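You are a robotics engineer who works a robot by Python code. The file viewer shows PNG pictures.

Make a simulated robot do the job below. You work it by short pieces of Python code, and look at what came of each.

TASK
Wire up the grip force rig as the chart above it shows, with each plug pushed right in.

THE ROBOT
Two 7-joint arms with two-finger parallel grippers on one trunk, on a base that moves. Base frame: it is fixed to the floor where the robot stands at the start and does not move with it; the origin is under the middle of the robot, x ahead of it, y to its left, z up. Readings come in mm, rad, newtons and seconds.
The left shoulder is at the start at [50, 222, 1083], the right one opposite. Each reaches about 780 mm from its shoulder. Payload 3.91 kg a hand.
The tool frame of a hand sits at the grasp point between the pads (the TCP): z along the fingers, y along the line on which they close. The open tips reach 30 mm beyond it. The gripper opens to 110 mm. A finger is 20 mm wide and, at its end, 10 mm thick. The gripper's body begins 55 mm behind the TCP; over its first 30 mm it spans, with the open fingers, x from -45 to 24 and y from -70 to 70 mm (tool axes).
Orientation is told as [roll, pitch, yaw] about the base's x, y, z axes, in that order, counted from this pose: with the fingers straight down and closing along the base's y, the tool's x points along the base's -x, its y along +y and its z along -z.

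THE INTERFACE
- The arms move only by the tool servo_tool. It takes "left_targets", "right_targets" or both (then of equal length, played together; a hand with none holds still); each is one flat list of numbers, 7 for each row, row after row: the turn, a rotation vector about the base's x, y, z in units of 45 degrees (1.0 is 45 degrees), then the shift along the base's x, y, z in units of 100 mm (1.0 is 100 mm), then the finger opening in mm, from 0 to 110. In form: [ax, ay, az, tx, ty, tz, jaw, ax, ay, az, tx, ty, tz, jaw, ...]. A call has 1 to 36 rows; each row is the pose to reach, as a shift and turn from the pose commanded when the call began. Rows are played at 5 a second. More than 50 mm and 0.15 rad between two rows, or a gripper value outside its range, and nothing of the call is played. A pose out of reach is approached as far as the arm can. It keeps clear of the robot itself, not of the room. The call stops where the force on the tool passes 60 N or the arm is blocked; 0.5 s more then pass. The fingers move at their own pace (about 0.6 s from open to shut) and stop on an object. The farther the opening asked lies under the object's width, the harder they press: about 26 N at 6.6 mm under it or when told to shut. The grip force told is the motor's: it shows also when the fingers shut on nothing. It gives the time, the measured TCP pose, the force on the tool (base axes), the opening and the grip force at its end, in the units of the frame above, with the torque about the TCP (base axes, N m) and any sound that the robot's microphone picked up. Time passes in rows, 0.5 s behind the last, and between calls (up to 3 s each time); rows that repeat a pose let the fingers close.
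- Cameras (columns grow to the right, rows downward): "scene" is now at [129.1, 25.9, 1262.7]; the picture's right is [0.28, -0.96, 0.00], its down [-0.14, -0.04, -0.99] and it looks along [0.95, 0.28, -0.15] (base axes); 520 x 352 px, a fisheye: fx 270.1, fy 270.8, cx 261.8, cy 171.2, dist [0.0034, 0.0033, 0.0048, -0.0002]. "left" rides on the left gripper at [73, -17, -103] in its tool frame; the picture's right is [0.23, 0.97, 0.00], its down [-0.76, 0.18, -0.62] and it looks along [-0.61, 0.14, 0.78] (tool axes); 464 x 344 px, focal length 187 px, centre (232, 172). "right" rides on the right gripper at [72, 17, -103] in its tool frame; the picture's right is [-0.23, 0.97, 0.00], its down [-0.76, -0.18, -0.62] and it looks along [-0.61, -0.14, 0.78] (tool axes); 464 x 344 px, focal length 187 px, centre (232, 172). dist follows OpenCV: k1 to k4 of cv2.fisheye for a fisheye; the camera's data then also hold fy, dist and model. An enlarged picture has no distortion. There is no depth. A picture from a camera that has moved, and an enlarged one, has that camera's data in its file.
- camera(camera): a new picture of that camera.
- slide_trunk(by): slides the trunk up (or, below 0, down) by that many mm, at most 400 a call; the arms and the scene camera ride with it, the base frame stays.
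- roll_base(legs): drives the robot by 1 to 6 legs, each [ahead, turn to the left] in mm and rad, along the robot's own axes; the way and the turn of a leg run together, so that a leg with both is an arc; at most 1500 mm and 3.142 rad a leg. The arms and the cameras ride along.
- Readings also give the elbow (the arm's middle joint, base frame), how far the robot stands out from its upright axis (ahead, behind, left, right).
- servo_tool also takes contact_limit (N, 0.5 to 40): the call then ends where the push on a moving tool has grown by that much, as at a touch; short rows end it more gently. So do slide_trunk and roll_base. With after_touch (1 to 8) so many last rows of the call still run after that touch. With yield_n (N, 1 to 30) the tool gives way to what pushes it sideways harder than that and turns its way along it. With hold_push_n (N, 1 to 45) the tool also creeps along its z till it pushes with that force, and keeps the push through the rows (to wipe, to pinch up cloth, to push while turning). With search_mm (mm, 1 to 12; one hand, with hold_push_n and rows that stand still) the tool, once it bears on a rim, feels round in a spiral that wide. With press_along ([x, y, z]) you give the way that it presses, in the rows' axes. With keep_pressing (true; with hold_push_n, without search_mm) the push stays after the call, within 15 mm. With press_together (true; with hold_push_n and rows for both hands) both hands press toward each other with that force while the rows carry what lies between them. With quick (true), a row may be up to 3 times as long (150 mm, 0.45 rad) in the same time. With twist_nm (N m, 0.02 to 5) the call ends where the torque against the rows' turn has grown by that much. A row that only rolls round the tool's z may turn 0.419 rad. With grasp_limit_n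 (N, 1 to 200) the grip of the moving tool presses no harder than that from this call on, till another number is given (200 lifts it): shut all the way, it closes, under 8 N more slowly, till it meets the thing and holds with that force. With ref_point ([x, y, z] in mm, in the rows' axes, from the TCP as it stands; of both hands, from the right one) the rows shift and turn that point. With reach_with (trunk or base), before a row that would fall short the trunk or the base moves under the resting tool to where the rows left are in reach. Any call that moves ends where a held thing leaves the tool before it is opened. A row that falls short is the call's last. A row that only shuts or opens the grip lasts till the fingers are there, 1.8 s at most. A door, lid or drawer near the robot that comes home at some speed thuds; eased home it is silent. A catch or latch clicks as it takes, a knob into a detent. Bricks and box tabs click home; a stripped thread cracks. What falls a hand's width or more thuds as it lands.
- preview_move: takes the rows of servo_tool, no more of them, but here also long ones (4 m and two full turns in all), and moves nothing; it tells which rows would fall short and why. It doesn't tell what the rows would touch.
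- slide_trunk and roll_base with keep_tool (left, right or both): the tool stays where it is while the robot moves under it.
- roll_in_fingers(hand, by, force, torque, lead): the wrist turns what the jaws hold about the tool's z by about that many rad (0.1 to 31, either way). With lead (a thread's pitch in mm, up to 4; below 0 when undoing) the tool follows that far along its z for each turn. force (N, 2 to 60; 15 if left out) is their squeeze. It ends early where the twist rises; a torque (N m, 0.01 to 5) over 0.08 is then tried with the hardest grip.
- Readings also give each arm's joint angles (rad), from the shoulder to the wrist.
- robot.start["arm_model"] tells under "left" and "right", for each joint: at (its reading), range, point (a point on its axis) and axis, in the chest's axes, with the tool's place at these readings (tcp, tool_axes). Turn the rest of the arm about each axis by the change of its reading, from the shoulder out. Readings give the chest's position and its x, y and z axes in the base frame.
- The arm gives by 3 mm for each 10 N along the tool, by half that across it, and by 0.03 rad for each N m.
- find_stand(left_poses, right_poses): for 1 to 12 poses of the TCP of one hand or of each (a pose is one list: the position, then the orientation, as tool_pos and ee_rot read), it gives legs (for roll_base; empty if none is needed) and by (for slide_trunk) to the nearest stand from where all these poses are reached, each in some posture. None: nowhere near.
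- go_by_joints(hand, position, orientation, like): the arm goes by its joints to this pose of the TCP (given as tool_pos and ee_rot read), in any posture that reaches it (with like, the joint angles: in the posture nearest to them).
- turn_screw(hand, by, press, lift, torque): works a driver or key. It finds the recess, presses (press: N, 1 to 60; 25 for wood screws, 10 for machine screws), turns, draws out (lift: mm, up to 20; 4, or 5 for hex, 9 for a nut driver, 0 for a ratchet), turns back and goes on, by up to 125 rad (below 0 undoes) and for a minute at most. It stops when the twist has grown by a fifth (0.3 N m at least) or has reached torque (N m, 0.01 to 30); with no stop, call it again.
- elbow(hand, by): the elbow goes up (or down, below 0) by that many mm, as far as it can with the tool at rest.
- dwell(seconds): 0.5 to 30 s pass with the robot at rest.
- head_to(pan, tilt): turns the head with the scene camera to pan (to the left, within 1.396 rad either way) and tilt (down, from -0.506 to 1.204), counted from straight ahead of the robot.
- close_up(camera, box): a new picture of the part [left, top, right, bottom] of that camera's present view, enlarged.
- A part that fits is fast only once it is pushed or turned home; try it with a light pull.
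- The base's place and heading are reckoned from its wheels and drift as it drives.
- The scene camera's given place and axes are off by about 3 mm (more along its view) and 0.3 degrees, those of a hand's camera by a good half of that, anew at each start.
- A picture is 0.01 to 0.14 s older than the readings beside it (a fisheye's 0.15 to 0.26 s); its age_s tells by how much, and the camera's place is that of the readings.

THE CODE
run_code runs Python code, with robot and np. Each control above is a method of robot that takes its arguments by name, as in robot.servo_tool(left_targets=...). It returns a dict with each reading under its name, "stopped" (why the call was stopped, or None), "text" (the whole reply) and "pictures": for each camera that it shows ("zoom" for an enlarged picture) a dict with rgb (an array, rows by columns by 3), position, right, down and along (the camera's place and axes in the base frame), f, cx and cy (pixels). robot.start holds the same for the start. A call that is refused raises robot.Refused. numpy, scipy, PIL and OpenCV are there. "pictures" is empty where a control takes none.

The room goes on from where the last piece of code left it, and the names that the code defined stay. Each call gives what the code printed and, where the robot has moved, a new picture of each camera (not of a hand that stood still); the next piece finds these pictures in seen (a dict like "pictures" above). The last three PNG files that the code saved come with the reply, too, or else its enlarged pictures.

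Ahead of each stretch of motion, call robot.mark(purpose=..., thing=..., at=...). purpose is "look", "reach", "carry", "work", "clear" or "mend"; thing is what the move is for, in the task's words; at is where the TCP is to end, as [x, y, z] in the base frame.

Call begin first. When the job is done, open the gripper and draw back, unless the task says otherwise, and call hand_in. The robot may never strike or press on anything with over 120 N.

Request:
begin()

```text
The code runs in /workdir/runs/start0.
clock: 0.0
left_tool_pos: [375.8, 313.9, 1138.2]
left_ee_rot: [0.001, 0.0, 0.002]
left_contact_force: [0.4, -0.6, 0.9]
left_ft_torque: [-0.03, 0.0, 0.01]
left_gripper_width: 110.2
left_grip_force: 0.0
left_joint angles: [-0.281, 2.283, 0.649, 1.693, 2.286, -1.712, 0.513]
left_elbow: [121.1, 441.4, 1273.5]
right_tool_pos: [403.3, -16.2, 1193.4]
right_ee_rot: [0.002, 0.0, -0.001]
right_contact_force: [-0.1, 0.7, -0.6]
right_ft_torque: [0.01, 0.02, -0.01]
right_gripper_width: 109.9
right_grip_force: 0.2
right_joint angles: [2.164, 0.161, -1.388, 1.196, 2.059, -2.011, 1.203]
right_elbow: [293.4, -249.2, 1250.0]
trunk travel left (down, up): [-325.0, 157.0]
robot x, y, heading: [1.1, -1.4, 0.006]
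stands out: [448.0, 293.0, 514.0, 318.0]
chest position: [-0.7, -0.7, 1083.1]
chest axes: [[1.0, 0.0, 0.0], [0.0, 1.0, 0.0], [0.0, 0.0, 1.0]]
head pan, tilt: [0.283, 0.15]
at 0 s; pictures: scene, right, left
```

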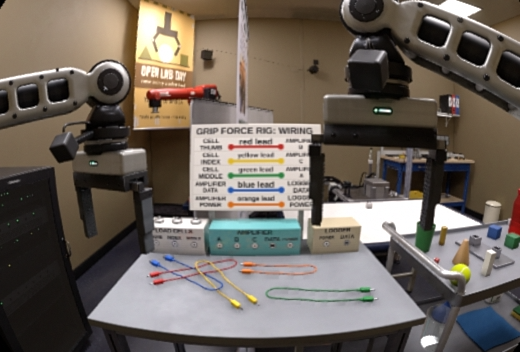

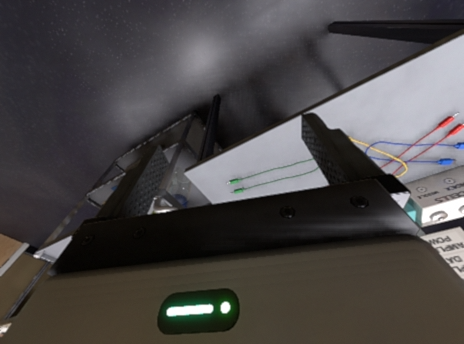

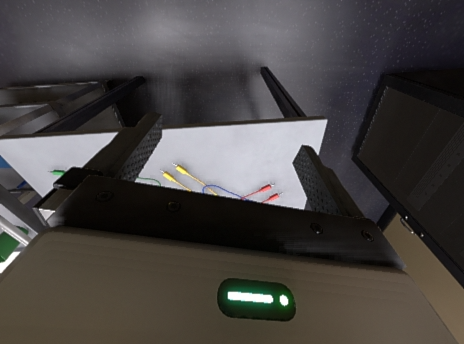

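```python
from PIL import Image
print(robot.start.keys())
for k,v in robot.start['pictures'].items():
    print(k,{a:b for a,b in v.items() if a!='rgb'})
print(robot.start['arm_model'])
r=robot.close_up(camera='scene',box=[180,115,330,220])
print(r['text'])
r=robot.close_up(camera='scene',box=[140,205,260,270])
r=robot.close_up(camera='scene',box=[250,205,370,270])
```

```text
dict_keys(['stopped', 'text', 'clock', 'left_tool_pos', 'left_ee_rot', 'left_contact_force', 'left_ft_torque', 'left_gripper_width', 'left_grip_force', 'left_joint angles', 'left_elbow', 'right_tool_pos', 'right_ee_rot', 'right_contact_force', 'right_ft_torque', 'right_gripper_width', 'right_grip_force', 'right_joint angles', 'right_elbow', 'trunk travel left (down, up)', 'robot x, y, heading', 'stands out', 'chest position', 'chest axes', 'head pan, tilt', 'pictures', 'arm_model'])
scene {'position': array([ 129.1,   25.9, 1262.7]), 'right': array([ 0.2796, -0.9601,  0.    ]), 'down': array([-0.1444, -0.042 , -0.9886]), 'along': array([ 0.9492,  0.2764, -0.1504]), 'f': 270.1, 'cx': 261.8, 'cy': 171.2, 'fy': 270.8, 'dist': array([ 0.0034,  0.0033,  0.0048, -0.0002]), 'model': 'fisheye', 'age_s': 0.225}
right {'position': array([ 3.3110e+02, -5.0000e-01,  1.2973e+03]), 'right': array([ 2.273e-01,  9.739e-01, -1.000e-04]), 'down': array([ 0.7614, -0.1776,  0.6235]), 'along': array([ 0.6072, -0.1418, -0.7819]), 'f': 186.8, 'cx': 232.0, 'cy': 172.0, 'age_s': 0.064}
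left {'position': array([ 304.1,  297.7, 1242.5]), 'right': array([-2.274e-01,  9.738e-01,  7.000e-04]), 'down': array([0.7613, 0.1774, 0.6237]), 'along': array([ 0.6072,  0.1424, -0.7817]), 'f': 186.8, 'cx': 232.0, 'cy': 172.0, 'age_s': 0.08}
{'left': {'at': [-0.2803, 2.28272, 0.64891, 1.69314, 2.28673, -1.71182, 0.51243], 'range': [[-1.15192, 2.96706], [-0.40143, 2.56563], [-2.56563, 2.56563], [0.03491, 2.51327], [-2.86234, 2.86234], [-2.00713, 2.00713], [-3.00197, 3.00197]], 'point': [[50.0, 157.8, 0.0], [50.0, 222.2, 0.0], [66.1, 289.8, 56.1], [121.6, 439.7, 191.2], [207.0, 409.1, 217.2], [376.1, 314.3, 244.9], [376.1, 314.2, 189.9]], 'axis': [[0.0, -1.0, 0.0], [0.961, 0.0, -0.2766], [-0.1807, -0.7571, -0.6278], [0.414, 0.5205, -0.7468], [-0.8635, 0.4842, -0.1411], [-0.4891, -0.8722, -0.0002], [-0.0007, 0.0002, 1.0]], 'slides': [False, False, False, False, False, False, False], 'tcp': [376.2, 314.2, 54.9], 'tool_axes': [[-1.0, -0.0014, -0.0007], [-0.0014, 1.0, -0.0002], [0.0007, -0.0002, -1.0]]}, 'right': {'at': [2.16438, 0.16074, -1.38701, 1.19503, 2.06036, -2.00992, 1.20201], 'range': [[-1.15192, 2.96706], [-0.40143, 2.56563], [-2.56563, 2.56563], [0.03491, 2.51327], [-2.86234, 2.86234], [-2.00713, 2.00713], [-3.00197, 3.00197]], 'point': [[50.0, -157.8, 0.0], [50.0, -222.2, 0.0], [123.1, -236.5, 49.3], [294.1, -250.5, 169.1], [339.2, -182.8, 216.8], [403.1, -17.5, 300.1], [403.2, -17.5, 245.1]], 'axis': [[0.0, -1.0, 0.0], [0.5593, 0.0, -0.829], [0.8183, -0.1601, 0.5521], [-0.5741, -0.1804, 0.7987], [0.3265, 0.8441, 0.4254], [0.9326, -0.3609, 0.0001], [0.0002, 0.0001, -1.0]], 'slides': [False, False, False, False, False, False, False], 'tcp': [403.2, -17.5, 110.1], 'tool_axes': [[-1.0, 0.0004, -0.0002], [0.0004, 1.0, 0.0001], [0.0002, 0.0001, -1.0]]}}
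3.33 times; it has an f, cx and cy of its own
at 0 s; pictures: 002_zoom.png, 003_zoom.png, 004_zoom.png
```

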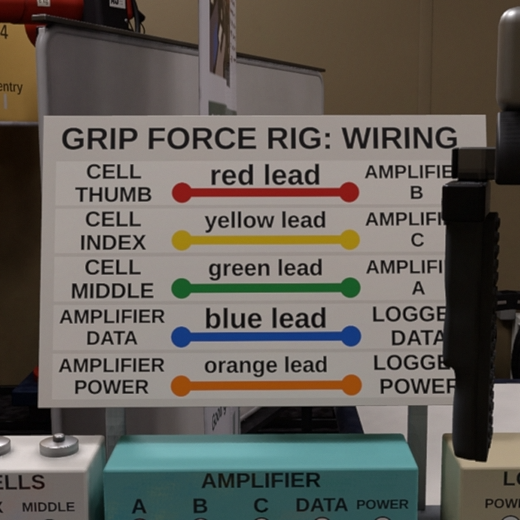

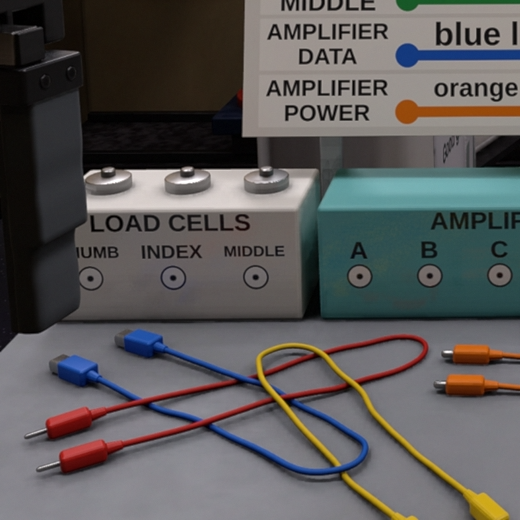

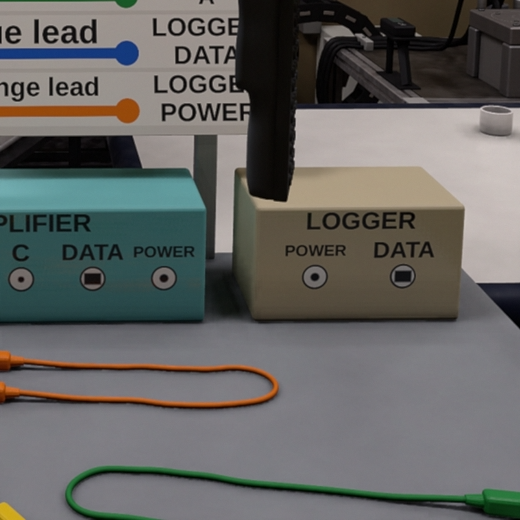

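```python
Z={}
def zoom(name,cam,box):
    r=robot.close_up(camera=cam,box=box)
    Z[name]=r['pictures']['zoom']
    print(name,{a:(np.round(b,4) if not isinstance(b,str) else b) for a,b in Z[name].items() if a!='rgb'}, Z[name]['rgb'].shape)
    return Z[name]
zoom('s_l','scene',[140,240,220,300])
zoom('s_m','scene',[205,245,285,315])
zoom('s_r','scene',[310,260,390,320])
```

```text
s_l {'position': array([ 129.1,   25.9, 1262.7]), 'right': array([ 0.2796, -0.9601,  0.    ]), 'down': array([-0.1444, -0.042 , -0.9886]), 'along': array([ 0.9492,  0.2764, -0.1504]), 'f': np.float64(1414.4), 'cx': np.float64(745.3), 'cy': np.float64(-318.8), 'age_s': np.float64(0.225)} (520, 520, 3)
s_m {'position': array([ 129.1,   25.9, 1262.7]), 'right': array([ 0.2796, -0.9601,  0.    ]), 'down': array([-0.1444, -0.042 , -0.9886]), 'along': array([ 0.9492,  0.2764, -0.1504]), 'f': np.float64(1569.8), 'cx': np.float64(370.2), 'cy': np.float64(-427.8), 'age_s': np.float64(0.225)} (520, 520, 3)
s_r {'position': array([ 129.1,   25.9, 1262.7]), 'right': array([ 0.2796, -0.9601,  0.    ]), 'down': array([-0.1444, -0.042 , -0.9886]), 'along': array([ 0.9492,  0.2764, -0.1504]), 'f': np.float64(1331.3), 'cx': np.float64(-249.4), 'cy': np.float64(-414.1), 'age_s': np.float64(0.225)} (520, 520, 3)
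at 0 s; pictures: 005_zoom.png, 006_zoom.png, 007_zoom.png
```

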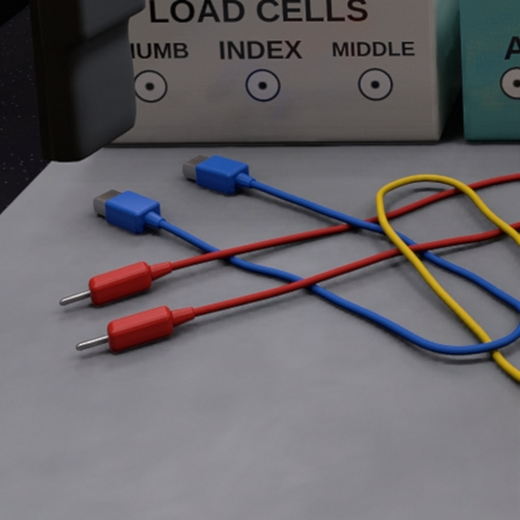

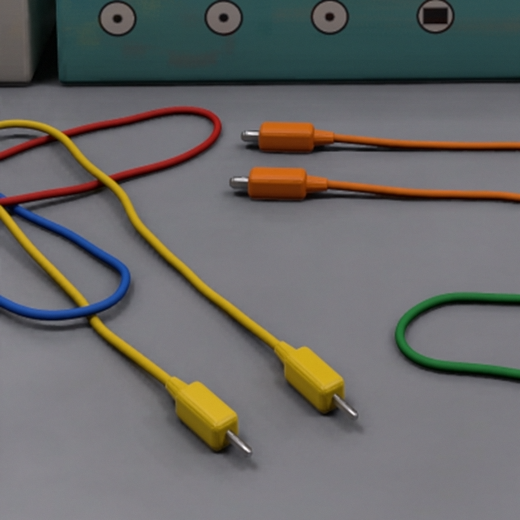

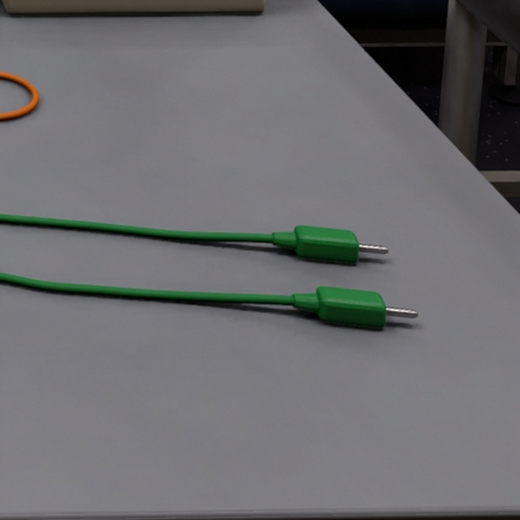

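```python
zoom('r_g','right',[215,155,275,215])
zoom('r_rb','right',[404,105,464,175])
zoom('l_y','left',[150,150,210,210])
```

```text
r_g {'position': array([ 3.3110e+02, -5.0000e-01,  1.2973e+03]), 'right': array([ 2.273e-01,  9.739e-01, -1.000e-04]), 'down': array([ 0.7614, -0.1776,  0.6235]), 'along': array([ 0.6072, -0.1418, -0.7819]), 'f': np.float64(1071.0), 'cx': np.float64(157.5), 'cy': np.float64(97.5), 'age_s': np.float64(0.064)} (344, 464, 3)
r_rb {'position': array([ 3.3110e+02, -5.0000e-01,  1.2973e+03]), 'right': array([ 2.273e-01,  9.739e-01, -1.000e-04]), 'down': array([ 0.7614, -0.1776,  0.6235]), 'along': array([ 0.6072, -0.1418, -0.7819]), 'f': np.float64(918.0), 'cx': np.float64(-676.1), 'cy': np.float64(329.3), 'age_s': np.float64(0.064)} (344, 464, 3)
l_y {'position': array([ 304.1,  297.7, 1242.5]), 'right': array([-2.274e-01,  9.738e-01,  7.000e-04]), 'down': array([0.7613, 0.1774, 0.6237]), 'along': array([ 0.6072,  0.1424, -0.7817]), 'f': np.float64(1071.0), 'cx': np.float64(530.1), 'cy': np.float64(126.1), 'age_s': np.float64(0.08)} (344, 464, 3)
at 0 s; pictures: 008_zoom.png, 009_zoom.png, 010_zoom.png
```

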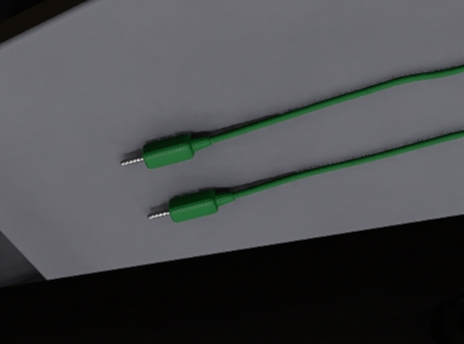

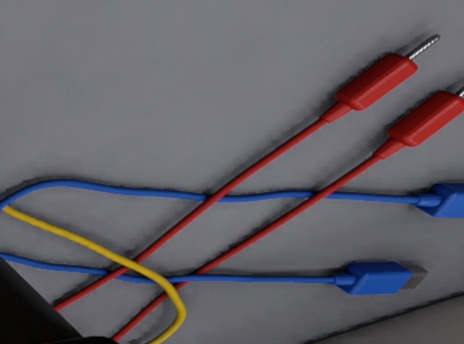

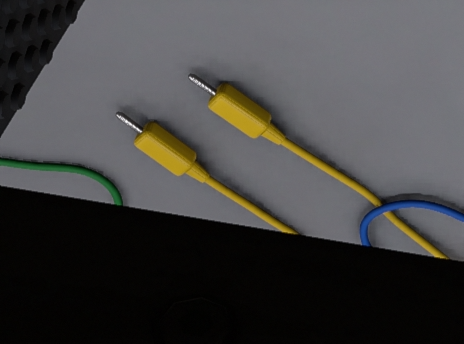

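```python
zoom('l_r','left',[235,160,295,220])
zoom('r_box','right',[394,160,464,230])
zoom('l_g','left',[30,145,90,205])
```

```text
l_r {'position': array([ 304.1,  297.7, 1242.5]), 'right': array([-2.274e-01,  9.738e-01,  7.000e-04]), 'down': array([0.7613, 0.1774, 0.6237]), 'along': array([ 0.6072,  0.1424, -0.7817]), 'f': np.float64(1071.0), 'cx': np.float64(42.8), 'cy': np.float64(68.8), 'age_s': np.float64(0.08)} (344, 464, 3)
r_box {'position': array([ 3.3110e+02, -5.0000e-01,  1.2973e+03]), 'right': array([ 2.273e-01,  9.739e-01, -1.000e-04]), 'down': array([ 0.7614, -0.1776,  0.6235]), 'along': array([ 0.6072, -0.1418, -0.7819]), 'f': np.float64(918.0), 'cx': np.float64(-676.1), 'cy': np.float64(59.0), 'age_s': np.float64(0.064)} (344, 464, 3)
l_g {'position': array([ 304.1,  297.7, 1242.5]), 'right': array([-2.274e-01,  9.738e-01,  7.000e-04]), 'down': array([0.7613, 0.1774, 0.6237]), 'along': array([ 0.6072,  0.1424, -0.7817]), 'f': np.float64(1071.0), 'cx': np.float64(1218.1), 'cy': np.float64(154.8), 'age_s': np.float64(0.08)} (344, 464, 3)
at 0 s; pictures: 011_zoom.png, 012_zoom.png, 013_zoom.png
```

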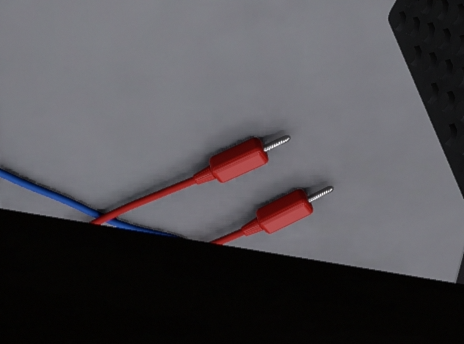

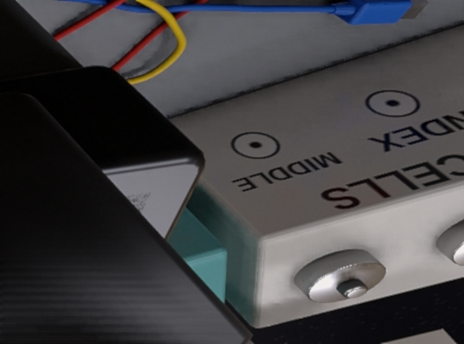

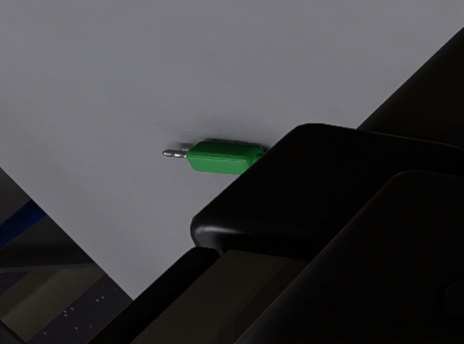

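```python
import cv2
np.set_printoptions(precision=2,suppress=True,linewidth=160)
def ray(p,u,v):
    if isinstance(p,str): p=Z[p]
    if p.get('model')=='fisheye':
        K=np.array([[p['f'],0,p['cx']],[0,p['fy'],p['cy']],[0,0,1.]])
        x,y=cv2.fisheye.undistortPoints(np.array([[[u,v]]],float),K,np.array(p['dist'],float))[0,0]
    else:
        x=(u-p['cx'])/p['f']; y=(v-p['cy'])/p['f']
    d=np.array(p['right'])*x+np.array(p['down'])*y+np.array(p['along'])
    return np.array(p['position'],float),d/np.linalg.norm(d)
def tri(*obs):
    A=np.zeros((3,3));b=np.zeros(3);rs=[ray(*o) for o in obs]
    for o,d in rs:
        M=np.eye(3)-np.outer(d,d);A+=M;b+=M@o
    X=np.linalg.solve(A,b)
    return X,np.array([np.linalg.norm(np.cross(X-o,d)) for o,d in rs])
def onz(p,u,v,z):
    o,d=ray(p,u,v);return o+d*(z-o[2])/d[2]
def proj(p,X):
    if isinstance(p,str): p=Z[p]
    q=np.array(X,float)-p['position']
    c=np.array([q@p['right'],q@p['down'],q@p['along']])
    if p.get('model')=='fisheye':
        K=np.array([[p['f'],0,p['cx']],[0,p['fy'],p['cy']],[0,0,1.]])
        return cv2.fisheye.projectPoints(c.reshape(1,1,3),np.zeros(3),np.zeros(3),K,np.array(p['dist'],float))[0][0,0]
    return np.array([p['cx']+p['f']*c[0]/c[2],p['cy']+p['f']*c[1]/c[2]])
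print('red near tip',tri(('s_l',77,348),('r_rb',439,37),('l_r',290,138)))
print('red far tip',tri(('s_l',60,303),('l_r',333,189)))
print('yel near tip',tri(('s_m',251,452),('l_y',189,75)))
print('yel far tip',tri(('s_m',357,416),('l_y',117,114)))
print('green near tip',tri(('s_r',417,315),('r_g',121,163),('l_g',163,153)))
print('green far tip',tri(('s_r',388,250),('r_g',148,216)))
print('MIDDLE',tri(('s_l',375,84),('r_box',255.5,145)))
print('INDEX',tri(('s_l',262.5,85),('r_box',393,103)))
```

```text
red near tip (array([620.14, 493.99, 856.34]), array([2.07, 0.75, 1.65]))
red far tip (array([649.01, 529.01, 855.67]), array([1.62, 1.62]))
yel near tip (array([611.23, 213.01, 858.72]), array([2.55, 2.55]))
yel far tip (array([641.53, 181.67, 857.95]), array([2.41, 2.41]))
green near tip (array([ 715.45, -107.93,  856.98]), array([3.71, 3.13, 2.56]))
green far tip (array([741.54, -99.78, 872.92]), array([1.95, 1.95]))
MIDDLE (array([837.22, 462.44, 895.41]), array([1.33, 1.33]))
INDEX (array([817.11, 526.6 , 895.62]), array([1.01, 1.01]))
at 0 s; pictures: none, as the robot has not moved
```

```python
S0=robot.camera(camera='scene')['pictures']['scene']
def topdown(p,z,x0,x1,y0,y1,s=1.0,name=None,R=np.eye(2),o=np.zeros(2)):
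    xs=np.arange(x1,x0,-1/s);ys=np.arange(y1,y0,-1/s)
    X,Y=np.meshgrid(xs,ys,indexing='ij')
    XY=np.stack([X,Y],-1)@R.T+o
    P=np.concatenate([XY,np.full(X.shape+(1,),z)],-1)-p['position']
    c=np.stack([P@p['right'],P@p['down'],P@p['along']],-1)
    if p.get('model')=='fisheye':
        r=np.hypot(c[...,0],c[...,1]);th=np.arctan2(r,c[...,2]);k=p['dist']
        td=th*(1+k[0]*th**2+k[1]*th**4+k[2]*th**6+k[3]*th**8)
        u=p['cx']+p['f']*td*c[...,0]/r;v=p['cy']+p['fy']*td*c[...,1]/r
    else:
        u=p['cx']+p['f']*c[...,0]/c[...,2];v=p['cy']+p['f']*c[...,1]/c[...,2]
        u[c[...,2]<=0]=-1e3
    im=cv2.remap(np.ascontiguousarray(p['rgb']),u.astype(np.float32),v.astype(np.float32),cv2.INTER_CUBIC)
    return im
im=topdown(S0,853,350,1150,-400,750,1.0)
for x in range(400,1150,100):
    cv2.line(im,(0,1150-x),(im.shape[1],1150-x),(255,255,255),1);cv2.putText(im,str(x),(2,1150-x-2),0,0.4,(255,255,0))
for y in range(-300,750,100):
    cv2.line(im,(750-y,0),(750-y,im.shape[0]),(255,255,255),1);cv2.putText(im,str(y),(750-y+2,12),0,0.4,(255,255,0))
Image.fromarray(im).save('top.png')
Image.fromarray(S0['rgb']).resize((1560,1056),Image.BICUBIC).save('s0.png')
```

```text
at 0 s; pictures: top.png, s0.png
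```

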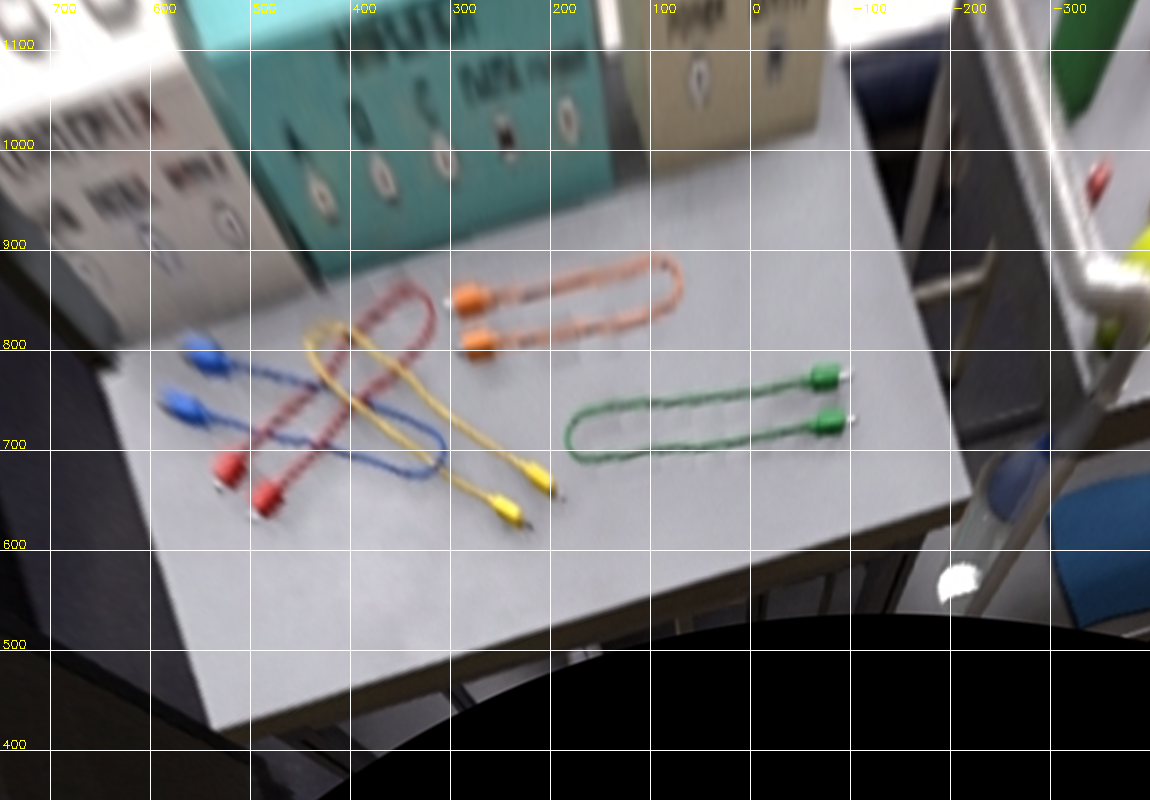

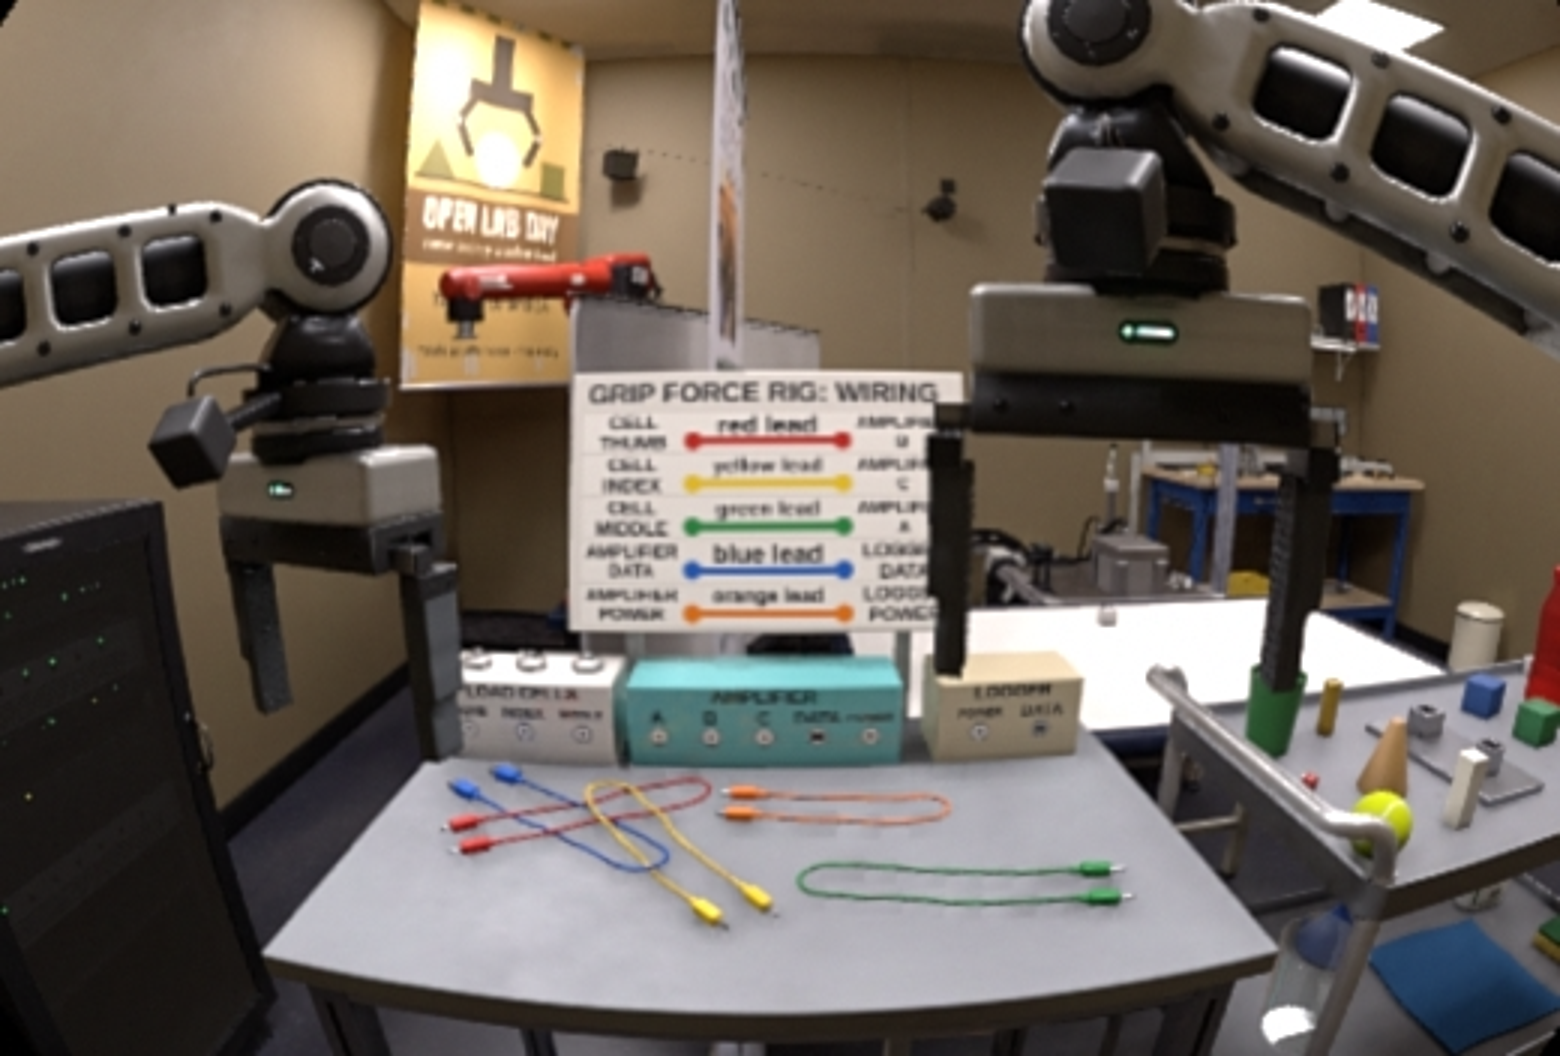

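```python
zoom('b1','scene',[145,205,225,265])
zoom('b2','scene',[225,205,305,265])
zoom('b3','scene',[290,205,370,265])
```

```text
b1 {'position': array([ 129.1,   25.9, 1262.7]), 'right': array([ 0.28, -0.96,  0.  ]), 'down': array([-0.14, -0.04, -0.99]), 'along': array([ 0.95,  0.28, -0.15]), 'f': np.float64(1510.8), 'cx': np.float64(728.1), 'cy': np.float64(-127.5), 'age_s': np.float64(0.225)} (520, 520, 3)
b2 {'position': array([ 129.1,   25.9, 1262.7]), 'right': array([ 0.28, -0.96,  0.  ]), 'down': array([-0.14, -0.04, -0.99]), 'along': array([ 0.95,  0.28, -0.15]), 'f': np.float64(1673.8), 'cx': np.float64(238.5), 'cy': np.float64(-149.7), 'age_s': np.float64(0.225)} (520, 520, 3)
b3 {'position': array([ 129.1,   25.9, 1262.7]), 'right': array([ 0.28, -0.96,  0.  ]), 'down': array([-0.14, -0.04, -0.99]), 'along': array([ 0.95,  0.28, -0.15]), 'f': np.float64(1545.3), 'cx': np.float64(-162.9), 'cy': np.float64(-133.0), 'age_s': np.float64(0.225)} (520, 520, 3)
at 0 s; pictures: 015_zoom.png, 016_zoom.png, 017_zoom.png
```

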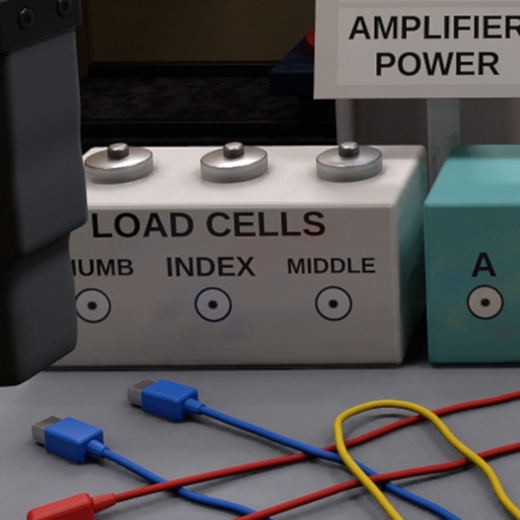

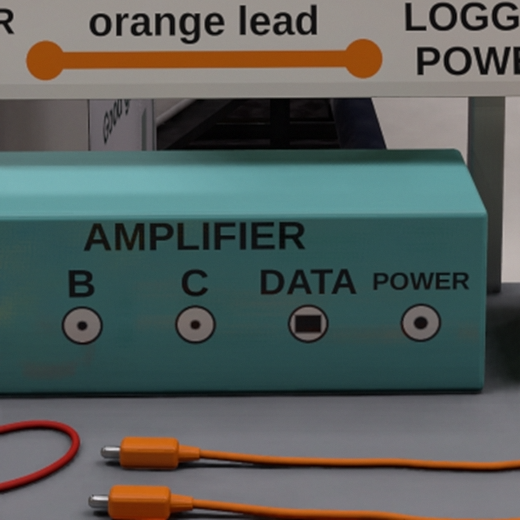

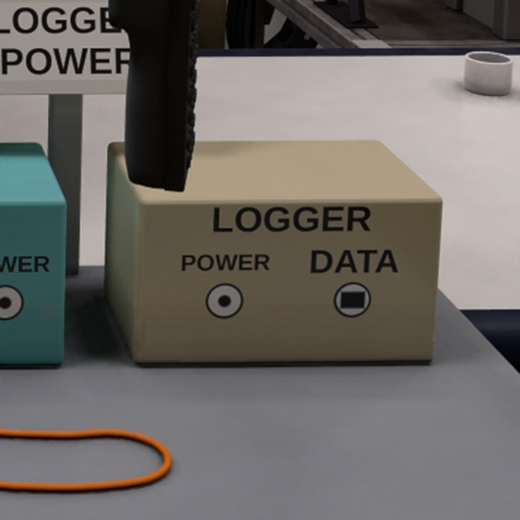

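```python
# box bottom edge points on z=852
zt=852
pts=[onz('b1',60,366,zt),onz('b1',402,365,zt),onz('b1',430,365,zt),onz('b2',5,394,zt),onz('b2',483,392,zt),onz('b3',62,366,zt),onz('b3',136,365,zt),onz('b3',432,363,zt)]
pts=np.array(pts);print(pts)
d=pts[-1]-pts[0];yaw=np.arctan2(d[0],-d[1]);print('yaw',yaw)
def R2(a): return np.array([[np.cos(a),-np.sin(a)],[np.sin(a),np.cos(a)]])
def Rz(a):
    R=np.eye(3);R[:2,:2]=R2(a);return R
T0=Rz(yaw)
print(pts@T0)
def onplane(p,u,v,n,c):
    o,d=ray(p,u,v);return o+d*(c-o@n)/(d@n)
n=T0[:,0];U=np.mean(pts@n);print(U, np.array([837.22, 462.44, 895.41])@T0,np.array([817.11, 526.6 , 895.62])@T0)
U=938
for nm,p,u,v in [('THUMB','b1',92,305),('INDEX','b1',213,304),('MIDDLE','b1',333,303),('A','b1',485,302),('B','b2',82,325),('C','b2',195,324),('DATA','b2',308,323),('POWER','b2',420,322),('LP','b3',224,301),('LD','b3',352,300),('top lc','b1',400,205),('bot','b1',402,365),('top amp','b2',485,214),('bot','b2',483,392),('top log','b3',441,199),('bot','b3',432,363)]:
    print(nm,onplane(p,u,v,n,U)@T0)
for nm,p,u,v in [('back lc','b1',425,147),('back amp','b2',460,150),('button','b1',349,165)]:
    print(nm,onz(p,u,v,955)@T0)
print('post',onz('b2',485,295,zt)@T0)
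print('chart bottom',onplane('b2',200,98,n,1075)@T0)
print('corners',onz(S0,265/3,953/3,zt)@T0,onz(S0,1275/3,955/3,zt)@T0)
P0={}
for nm,p,a,b in [('red1','s_l',(77,348),(190,313)),('red2','s_l',(60,303),(170,267)),('blu1','s_l',(99,203),(160,222)),('blu2','s_l',(188,166),(248,181)),('yel1','s_m',(251,452),(170,382)),('yel2','s_m',(357,416),(279,346)),('or1','s_m',(230,183),(327,184)),('or2','s_m',(242,135),(333,138)),('gr1','s_r',(417,315),(294,300)),('gr2','s_r',(388,250),(273,238))]:
    A=onz(p,*a,859)@T0;B=onz(p,*b,859)@T0;dd=A-B
    P0[nm]=(A,B);print(nm,A,B,np.linalg.norm(dd).round(1),np.degrees(np.arctan2(dd[1],dd[0])).round(1))
```

```text
[[ 804.5   622.22  852.  ]
 [ 860.51  434.23  852.  ]
 [ 865.02  418.77  852.  ]
 [ 881.03  371.42  852.  ]
 [ 952.79  132.92  852.  ]
 [ 954.    133.56  852.  ]
 [ 966.93   93.47  852.  ]
 [1016.41  -67.79  852.  ]]
yaw 0.29796739993317556
[[ 951.72  358.62  852.  ]
 [ 950.08  162.47  852.  ]
 [ 949.84  146.37  852.  ]
 [ 951.24   96.4   852.  ]
 [ 949.82 -152.66  852.  ]
 [ 951.17 -152.4   852.  ]
 [ 951.76 -194.52  852.  ]
 [ 951.72 -363.2   852.  ]]
950.9199169183166 [936.09 196.27 895.41] [935.7  263.51 895.62]
THUMB [938.   332.16 895.16]
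INDEX [938.   264.56 895.3 ]
MIDDLE [938.   197.37 895.45]
A [938.   112.05 895.48]
B [938.    54.74 895.71]
C [938.    -2.76 895.87]
DATA [938.   -60.37 896.02]
POWER [ 938.   -117.57  896.18]
LP [ 938.   -239.28  896.25]
LD [ 938.   -310.54  896.37]
top lc [938.   157.91 952.92]
bot [938.   159.88 858.06]
top amp [ 938.   -149.55  953.67]
bot [ 938.   -150.64  857.93]
top log [ 938.   -356.74  954.69]
bot [ 938.   -357.34  858.87]
back lc [1029.93  160.8   955.  ]
back amp [1032.9  -150.69  955.  ]
button [998.   200.11 955.  ]
post [1072.04 -173.32  852.  ]
chart bottom [1075.     -4.46  972.94]
corners [561.01 387.02 852.  ] [ 555.86 -398.92  852.  ]
red1 [736.45 287.48 859.  ] [763.21 245.39 859.  ] 49.9 122.4
red2 [772.43 311.88 859.  ] [803.2  270.38 859.  ] 51.7 126.6
blu1 [867.47 334.25 859.  ] [846.94 292.6  859.  ] 46.4 63.8
blu2 [908.89 300.65 859.  ] [890.78 259.83 859.  ] 44.7 66.1
yel1 [649.84  22.81 859.  ] [689.03  56.69 859.  ] 51.8 -139.2
yel2 [668.55 -16.   859.  ] [710.41  15.19 859.  ] 52.2 -143.3
or1 [833.69  44.   859.  ] [832.11  -2.63 859.  ] 46.7 88.1
or2 [879.35  41.25 859.  ] [875.66  -5.13 859.  ] 46.5 85.4
gr1 [ 655.54 -312.91  859.  ] [ 665.92 -263.05  859.  ] 50.9 -101.8
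gr2 [ 699.68 -321.8   859.  ] [ 709.33 -271.21  859.  ] 51.5 -100.8
at 0 s; pictures: none, as the robot has not moved
```

```python
from scipy.spatial.transform import Rotation as Rot
from scipy.optimize import least_squares
AM=robot.start['arm_model']
R_0=np.diag([-1.,1,-1])
def eul2R(e): return Rot.from_euler('xyz',e).as_matrix()@R_0
def R2eul(R): return Rot.from_matrix(R@R_0.T).as_euler('xyz')
def rodr(a,t):
    K=np.array([[0,-a[2],a[1]],[a[2],0,-a[0]],[-a[1],a[0],0]]);return np.eye(3)+np.sin(t)*K+(1-np.cos(t))*K@K
for h in AM:
    AM[h]['A']=np.array(AM[h]['axis']);AM[h]['A']/=np.linalg.norm(AM[h]['A'],axis=1)[:,None];AM[h]['P']=np.array(AM[h]['point'])
def fk(h,q,full=False):
    m=AM[h];R=np.eye(3);t=np.zeros(3);pts=[];axs=[]
    for i in range(7):
        pts.append(R@m['P'][i]+t);axs.append(R@m['A'][i])
        Ri=rodr(m['A'][i],q[i]-m['at'][i]);ti=m['P'][i]-Ri@m['P'][i]
        t=R@ti+t;R=R@Ri
    p=R@np.array(m['tcp'])+t;Rt=R@np.array(m['tool_axes']).T
    return (p,Rt,np.array(pts),np.array(axs)) if full else (p,Rt)
def ik(h,p,R,q0,it=60,marg=0.05):
    lim=np.array(AM[h]['range']);q=np.array(q0,float);mid=lim.mean(1);half=(lim[:,1]-lim[:,0])/2
    for k in range(it):
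        pp,RR,pts,axs=fk(h,q,True)
        e=np.r_[(p-pp)/300,Rot.from_matrix(R@RR.T).as_rotvec()]
        J=np.vstack([np.cross(axs,pp-pts).T/300,axs.T])
        Ji=J.T@np.linalg.inv(J@J.T+1e-3*np.eye(6))
        g=-((q-mid)/half)**5*0.15
        dq=Ji@e+((np.eye(7)-Ji@J)@g if k<it-12 else 0)
        s=np.abs(dq).max()
        if s>0.3:dq*=0.3/s
        q=np.clip(q+dq,lim[:,0]+marg,lim[:,1]-marg)
    pp,RR=fk(h,q)
    return q,np.linalg.norm(p-pp),np.linalg.norm(Rot.from_matrix(R@RR.T).as_rotvec()),np.min(np.minimum(q-lim[:,0],lim[:,1]-q))
def Rg(head,tilt): return eul2R([0,-tilt,head])
TILT=np.radians(28)
SOCK=dict(THUMB=332,INDEX=264.5,MIDDLE=197.4,A=112,B=54.7,C=-2.8,DATA=-60.4,POWER=-117.6,LP=-239.3,LD=-310.5)
poses={}
for k,v in SOCK.items():
    R=Rg(0,TILT);poses[k]=(np.array([940-17,v,895.5])-R[:,2]*25,R)
for k,(A,B) in P0.items():
    dd=A-B;R=Rg(np.arctan2(dd[1],dd[0]),TILT);poses[k]=((A+B)/2-R[:,2]*25,R)
def check(h,st,zc=1083,keys=None):
    Tb=Rz(st[2]);out={}
    for k in keys or poses:
        p,R=poses[k];pc=Tb.T@(p-[st[0],st[1],zc]);Rc=Tb.T@R
        best=None
        for q0 in ([AM[h]['at'],[1.2,0.8,0,1.2,1.5,-1.2,0],[1.2,0.8,0,1.2,1.5,-1.2,2],[1.2,0.8,0,1.2,1.5,-1.2,-2]]):
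            r=ik(h,pc,Rc,q0,40)
            sc=r[1]+r[2]*100-r[3]
            if best is None or sc<best[0]:best=(sc,r)
            if r[1]<1 and r[2]<0.01:break
        out[k]=best[1]
    return out
for st in [(330,-100,-0.3),(300,-120,-0.4)]:
    print(st)
    for k,r in check('left',st).items(): print(' ',k,r[0],round(r[1],1),round(r[2],3),round(r[3],2))
def tobase(k):
    p,R=poses[k];return list(T0@p)+list(R2eul(T0@R))
r=robot.find_stand(left_poses=[tobase(k) for k in ['THUMB','LD','red1','blu1','blu2','yel1','or2','gr1','gr2']]);print(r['text'])
```

```text
(330, -100, -0.3)
  THUMB [-0.07  1.34  0.32  1.56  1.23 -1.34  0.21] 0.0 0.0 0.67
  INDEX [-0.2   1.67  0.12  1.71  1.42 -1.04  0.53] 0.0 0.0 0.8
  MIDDLE [-0.47  1.92  0.24  1.82  1.46 -0.89  0.81] 0.0 0.0 0.65
  A [-0.68  2.16  0.4   1.87  1.44 -0.83  1.11] 0.0 0.0 0.4
  B [-0.8   2.3   0.54  1.87  1.43 -0.86  1.27] 0.0 0.0 0.27
  C [-0.92  2.43  0.69  1.82  1.44 -0.92  1.38] 0.0 0.0 0.14
  DATA [ 1.25  0.7  -1.13  1.73  0.89 -1.66  1.17] 0.0 0.0 0.35
  POWER [ 1.3   0.52 -1.19  1.61  0.87 -1.67  1.22] 0.0 0.0 0.34
  LP [ 1.36  0.12 -1.21  1.19  0.77 -1.64  1.23] 0.0 0.0 0.36
  LD [ 1.41 -0.17 -1.19  0.78  0.72 -1.55  1.15] 0.0 0.0 0.23
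  red1 [-0.49  2.21 -0.05  1.91  1.83 -1.33  2.84] 0.0 0.0 0.16
  red2 [-0.61  2.2   0.02  1.68  1.89 -1.36  2.74] 0.0 0.0 0.27
  blu1 [-0.41  1.88  0.06  1.82  1.27 -1.27  1.87] 0.0 0.0 0.69
  blu2 [-0.73  2.13  0.25  1.65  1.47 -1.14  1.94] 0.0 0.0 0.43
  yel1 [-0.68  1.95  0.41  2.19  2.18 -1.1  -1.56] 0.0 0.0 0.33
  yel2 [-0.88  2.15  0.59  2.08  2.29 -1.04 -1.61] 0.0 0.0 0.27
  or1 [ 1.67  0.66 -1.82  1.65  1.48 -1.84  2.81] 0.0 0.0 0.17
  or2 [ 1.61  0.61 -1.74  1.46  1.38 -1.85  2.62] 0.0 0.0 0.15
  gr1 [ 1.13  0.3  -1.22  1.9   1.23 -1.4  -0.01] 0.0 0.0 0.61
  gr2 [ 1.15  0.28 -1.19  1.74  1.26 -1.39 -0.13] 0.0 0.0 0.62
(300, -120, -0.4)
  THUMB [-0.15  1.25  0.58  1.41  1.14 -1.42  0.05] 0.0 0.0 0.59
  INDEX [-0.14  1.29  0.45  1.6   1.15 -1.4   0.29] 0.0 0.0 0.61
  MIDDLE [-0.07  1.55  0.09  1.73  1.29 -1.18  0.6 ] 0.0 0.0 0.79
  A [-0.52  1.99  0.26  1.81  1.44 -0.89  0.97] 0.0 0.0 0.58
  B [-0.68  2.15  0.38  1.83  1.45 -0.86  1.15] 0.0 0.0 0.41
  C [-0.81  2.29  0.52  1.8   1.46 -0.88  1.29] 0.0 0.0 0.27
  DATA [-0.93  2.42  0.66  1.74  1.47 -0.93  1.38] 0.0 0.0 0.14
  POWER [ 1.24  0.7  -1.09  1.63  0.86 -1.66  1.15] 0.0 0.0 0.35
  LP [ 1.32  0.31 -1.14  1.28  0.76 -1.66  1.19] 0.0 0.0 0.35
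  LD [ 1.37  0.04 -1.12  0.93  0.69 -1.59  1.14] 0.0 0.0 0.42
  red1 [-0.3   2.09 -0.26  1.82  1.78 -1.37  2.75] 0.0 0.0 0.25
  red2 [-0.48  2.08 -0.13  1.58  1.84 -1.4   2.64] 0.0 0.0 0.36
  blu1 [ 0.26  1.71 -0.5   1.72  1.17 -1.36  1.71] 0.0 0.0 0.65
  blu2 [-0.6   1.97  0.14  1.56  1.41 -1.18  1.82] 0.0 0.0 0.56
  yel1 [-0.34  1.59  0.2   2.13  2.01 -1.4  -1.53] 0.0 0.0 0.38
  yel2 [-0.71  1.95  0.43  2.04  2.23 -1.16 -1.66] 0.0 0.0 0.44
  or1 [-1.03  2.52  0.64  1.66  1.79 -1.43  2.71] 0.6 0.002 0.05
  or2 [ 1.56  0.79 -1.66  1.46  1.3  -1.88  2.54] 0.0 0.0 0.13
  gr1 [ 1.07  0.49 -1.12  1.97  1.25 -1.42 -0.05] 0.0 0.0 0.54
  gr2 [ 1.09  0.47 -1.09  1.81  1.28 -1.41 -0.18] 0.0 0.0 0.59
legs: [[375.0, 0.0], [0.0, -0.262]]
by: 0.0
at 0 s; pictures: scene
```

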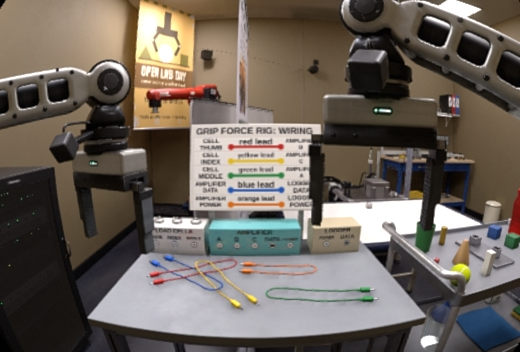

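```python
robot.mark(purpose='look',thing='table and floor in front of the grip force rig',at=[376,314,1138])
r=robot.head_to(pan=0.283,tilt=0.9)
print(r['text'])
S1=robot.camera(camera='scene')['pictures']['scene']
Image.fromarray(S1['rgb']).resize((1560,1056),Image.BICUBIC).save('s1.png')
print({a:b for a,b in S1.items() if a!='rgb'})
```

```text
clock: 1.5
left_tool_pos: [375.8, 313.9, 1138.2]
left_ee_rot: [0.001, 0.0, 0.002]
left_contact_force: [-0.2, 0.1, -0.2]
left_ft_torque: [-0.01, 0.02, 0.03]
left_gripper_width: 110.2
left_grip_force: 0.1
left_joint angles: [-0.281, 2.283, 0.649, 1.693, 2.286, -1.712, 0.513]
left_elbow: [121.1, 441.4, 1273.5]
right_tool_pos: [403.3, -16.2, 1193.4]
right_ee_rot: [0.002, 0.0, -0.001]
right_contact_force: [-0.1, 0.1, 0.3]
right_ft_torque: [0.01, -0.04, 0.01]
right_gripper_width: 109.9
right_grip_force: 0.0
right_joint angles: [2.164, 0.161, -1.388, 1.196, 2.059, -2.011, 1.203]
right_elbow: [293.4, -249.2, 1250.0]
trunk travel left (down, up): [-325.0, 157.0]
robot x, y, heading: [1.1, -1.4, 0.006]
stands out: [448.0, 293.0, 514.0, 318.0]
chest position: [-0.7, -0.7, 1083.1]
chest axes: [[1.0, 0.0, 0.0], [0.0, 1.0, 0.0], [0.0, 0.0, 1.0]]
head pan, tilt: [0.283, 0.902]
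{'position': array([ 112.4,   21.1, 1196.5]), 'right': array([ 0.28, -0.96,  0.  ]), 'down': array([-0.75, -0.22, -0.62]), 'along': array([ 0.6 ,  0.17, -0.78]), 'f': 270.1, 'cx': 261.8, 'cy': 171.2, 'fy': 270.8, 'dist': array([ 0.,  0.,  0., -0.]), 'model': 'fisheye', 'age_s': 0.225}
at 2 s; pictures: scene, s1.png
```

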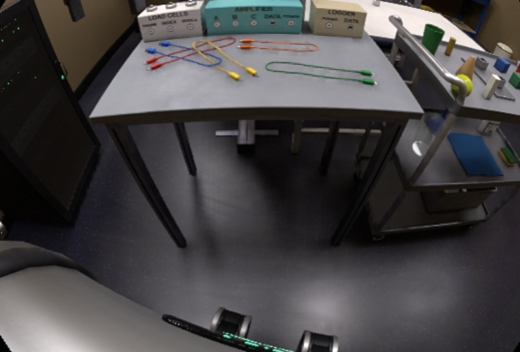

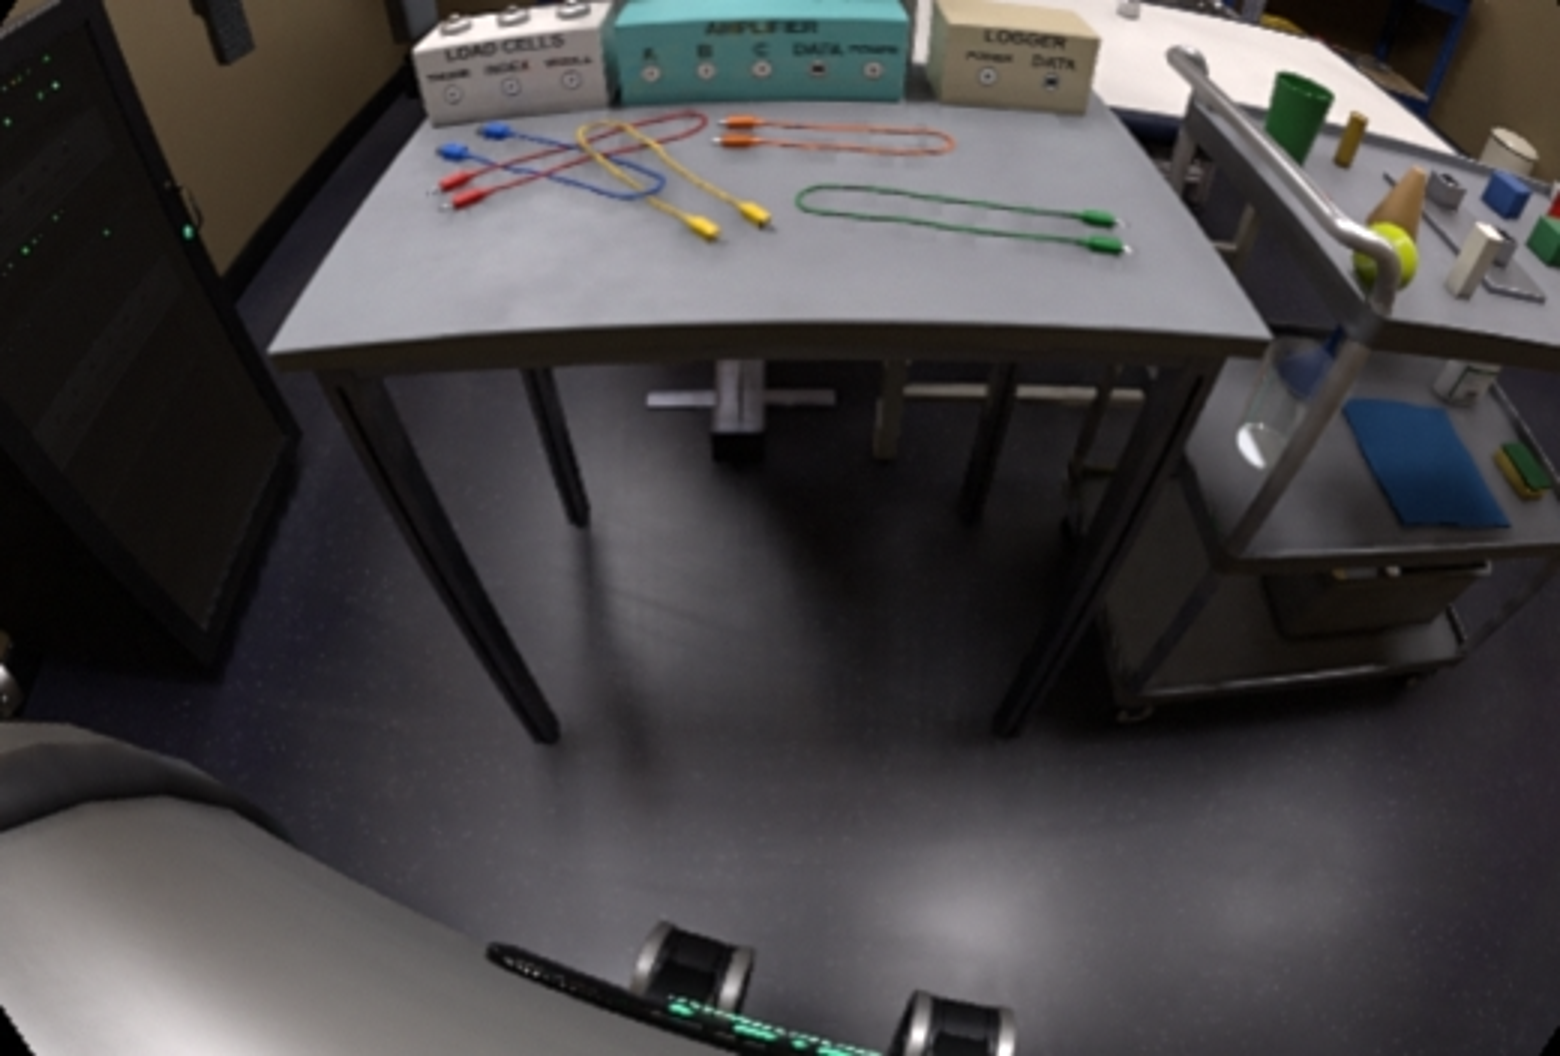

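```python
for nm,u,v,z in [('legL',545,738,0),('legR',1005,735,0),('cartwheel',1130,718,0),('rack',215,672,0)]:
    print(nm,onz(S1,u/3,v/3,z)@T0)
for u,v in [(690,935),(960,1000),(635,975),(750,975)]:
    print(onz(S1,u/3,v/3,100),onz(S1,u/3,v/3,1080))
print('cart handle',tri((S0,1385/3,838/3),(S1,1390/3,258/3))[0]@T0, tri((S0,1160/3,672/3),(S1,1183/3,52/3))[0]@T0)
zoom('x1','scene',[165,28,225,73])
zoom('x2','scene',[275,290,350,350])
```

```text
legL [603.6  368.93   0.  ]
legR [ 599.96 -374.32    0.  ]
cartwheel [ 613.15 -600.64    0.  ]
rack [ 686.18 1081.53    0.  ]
[235.04 187.14 100.  ] [ 125.43   38.74 1080.  ]
[ 241.59 -175.83  100.  ] [ 126.13    0.18 1080.  ]
[159.05 238.01 100.  ] [ 117.36   44.15 1080.  ]
[206.93  96.12 100.  ] [ 122.44   29.07 1080.  ]
cart handle [ 580.65 -507.04  926.51] [1025.65 -502.06  922.56]
x1 {'position': array([ 112.4,   21.1, 1196.5]), 'right': array([ 0.28, -0.96,  0.  ]), 'down': array([-0.75, -0.22, -0.62]), 'along': array([ 0.6 ,  0.17, -0.78]), 'f': np.float64(1912.5), 'cx': np.float64(794.4), 'cy': np.float64(1210.5), 'age_s': np.float64(0.225)} (520, 520, 3)
x2 {'position': array([ 112.4,   21.1, 1196.5]), 'right': array([ 0.28, -0.96,  0.  ]), 'down': array([-0.75, -0.22, -0.62]), 'along': array([ 0.6 ,  0.17, -0.78]), 'f': np.float64(1496.3), 'cx': np.float64(-78.3), 'cy': np.float64(-696.1), 'age_s': np.float64(0.225)} (520, 520, 3)
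at 2 s; pictures: 023_zoom.png, 024_zoom.png
```

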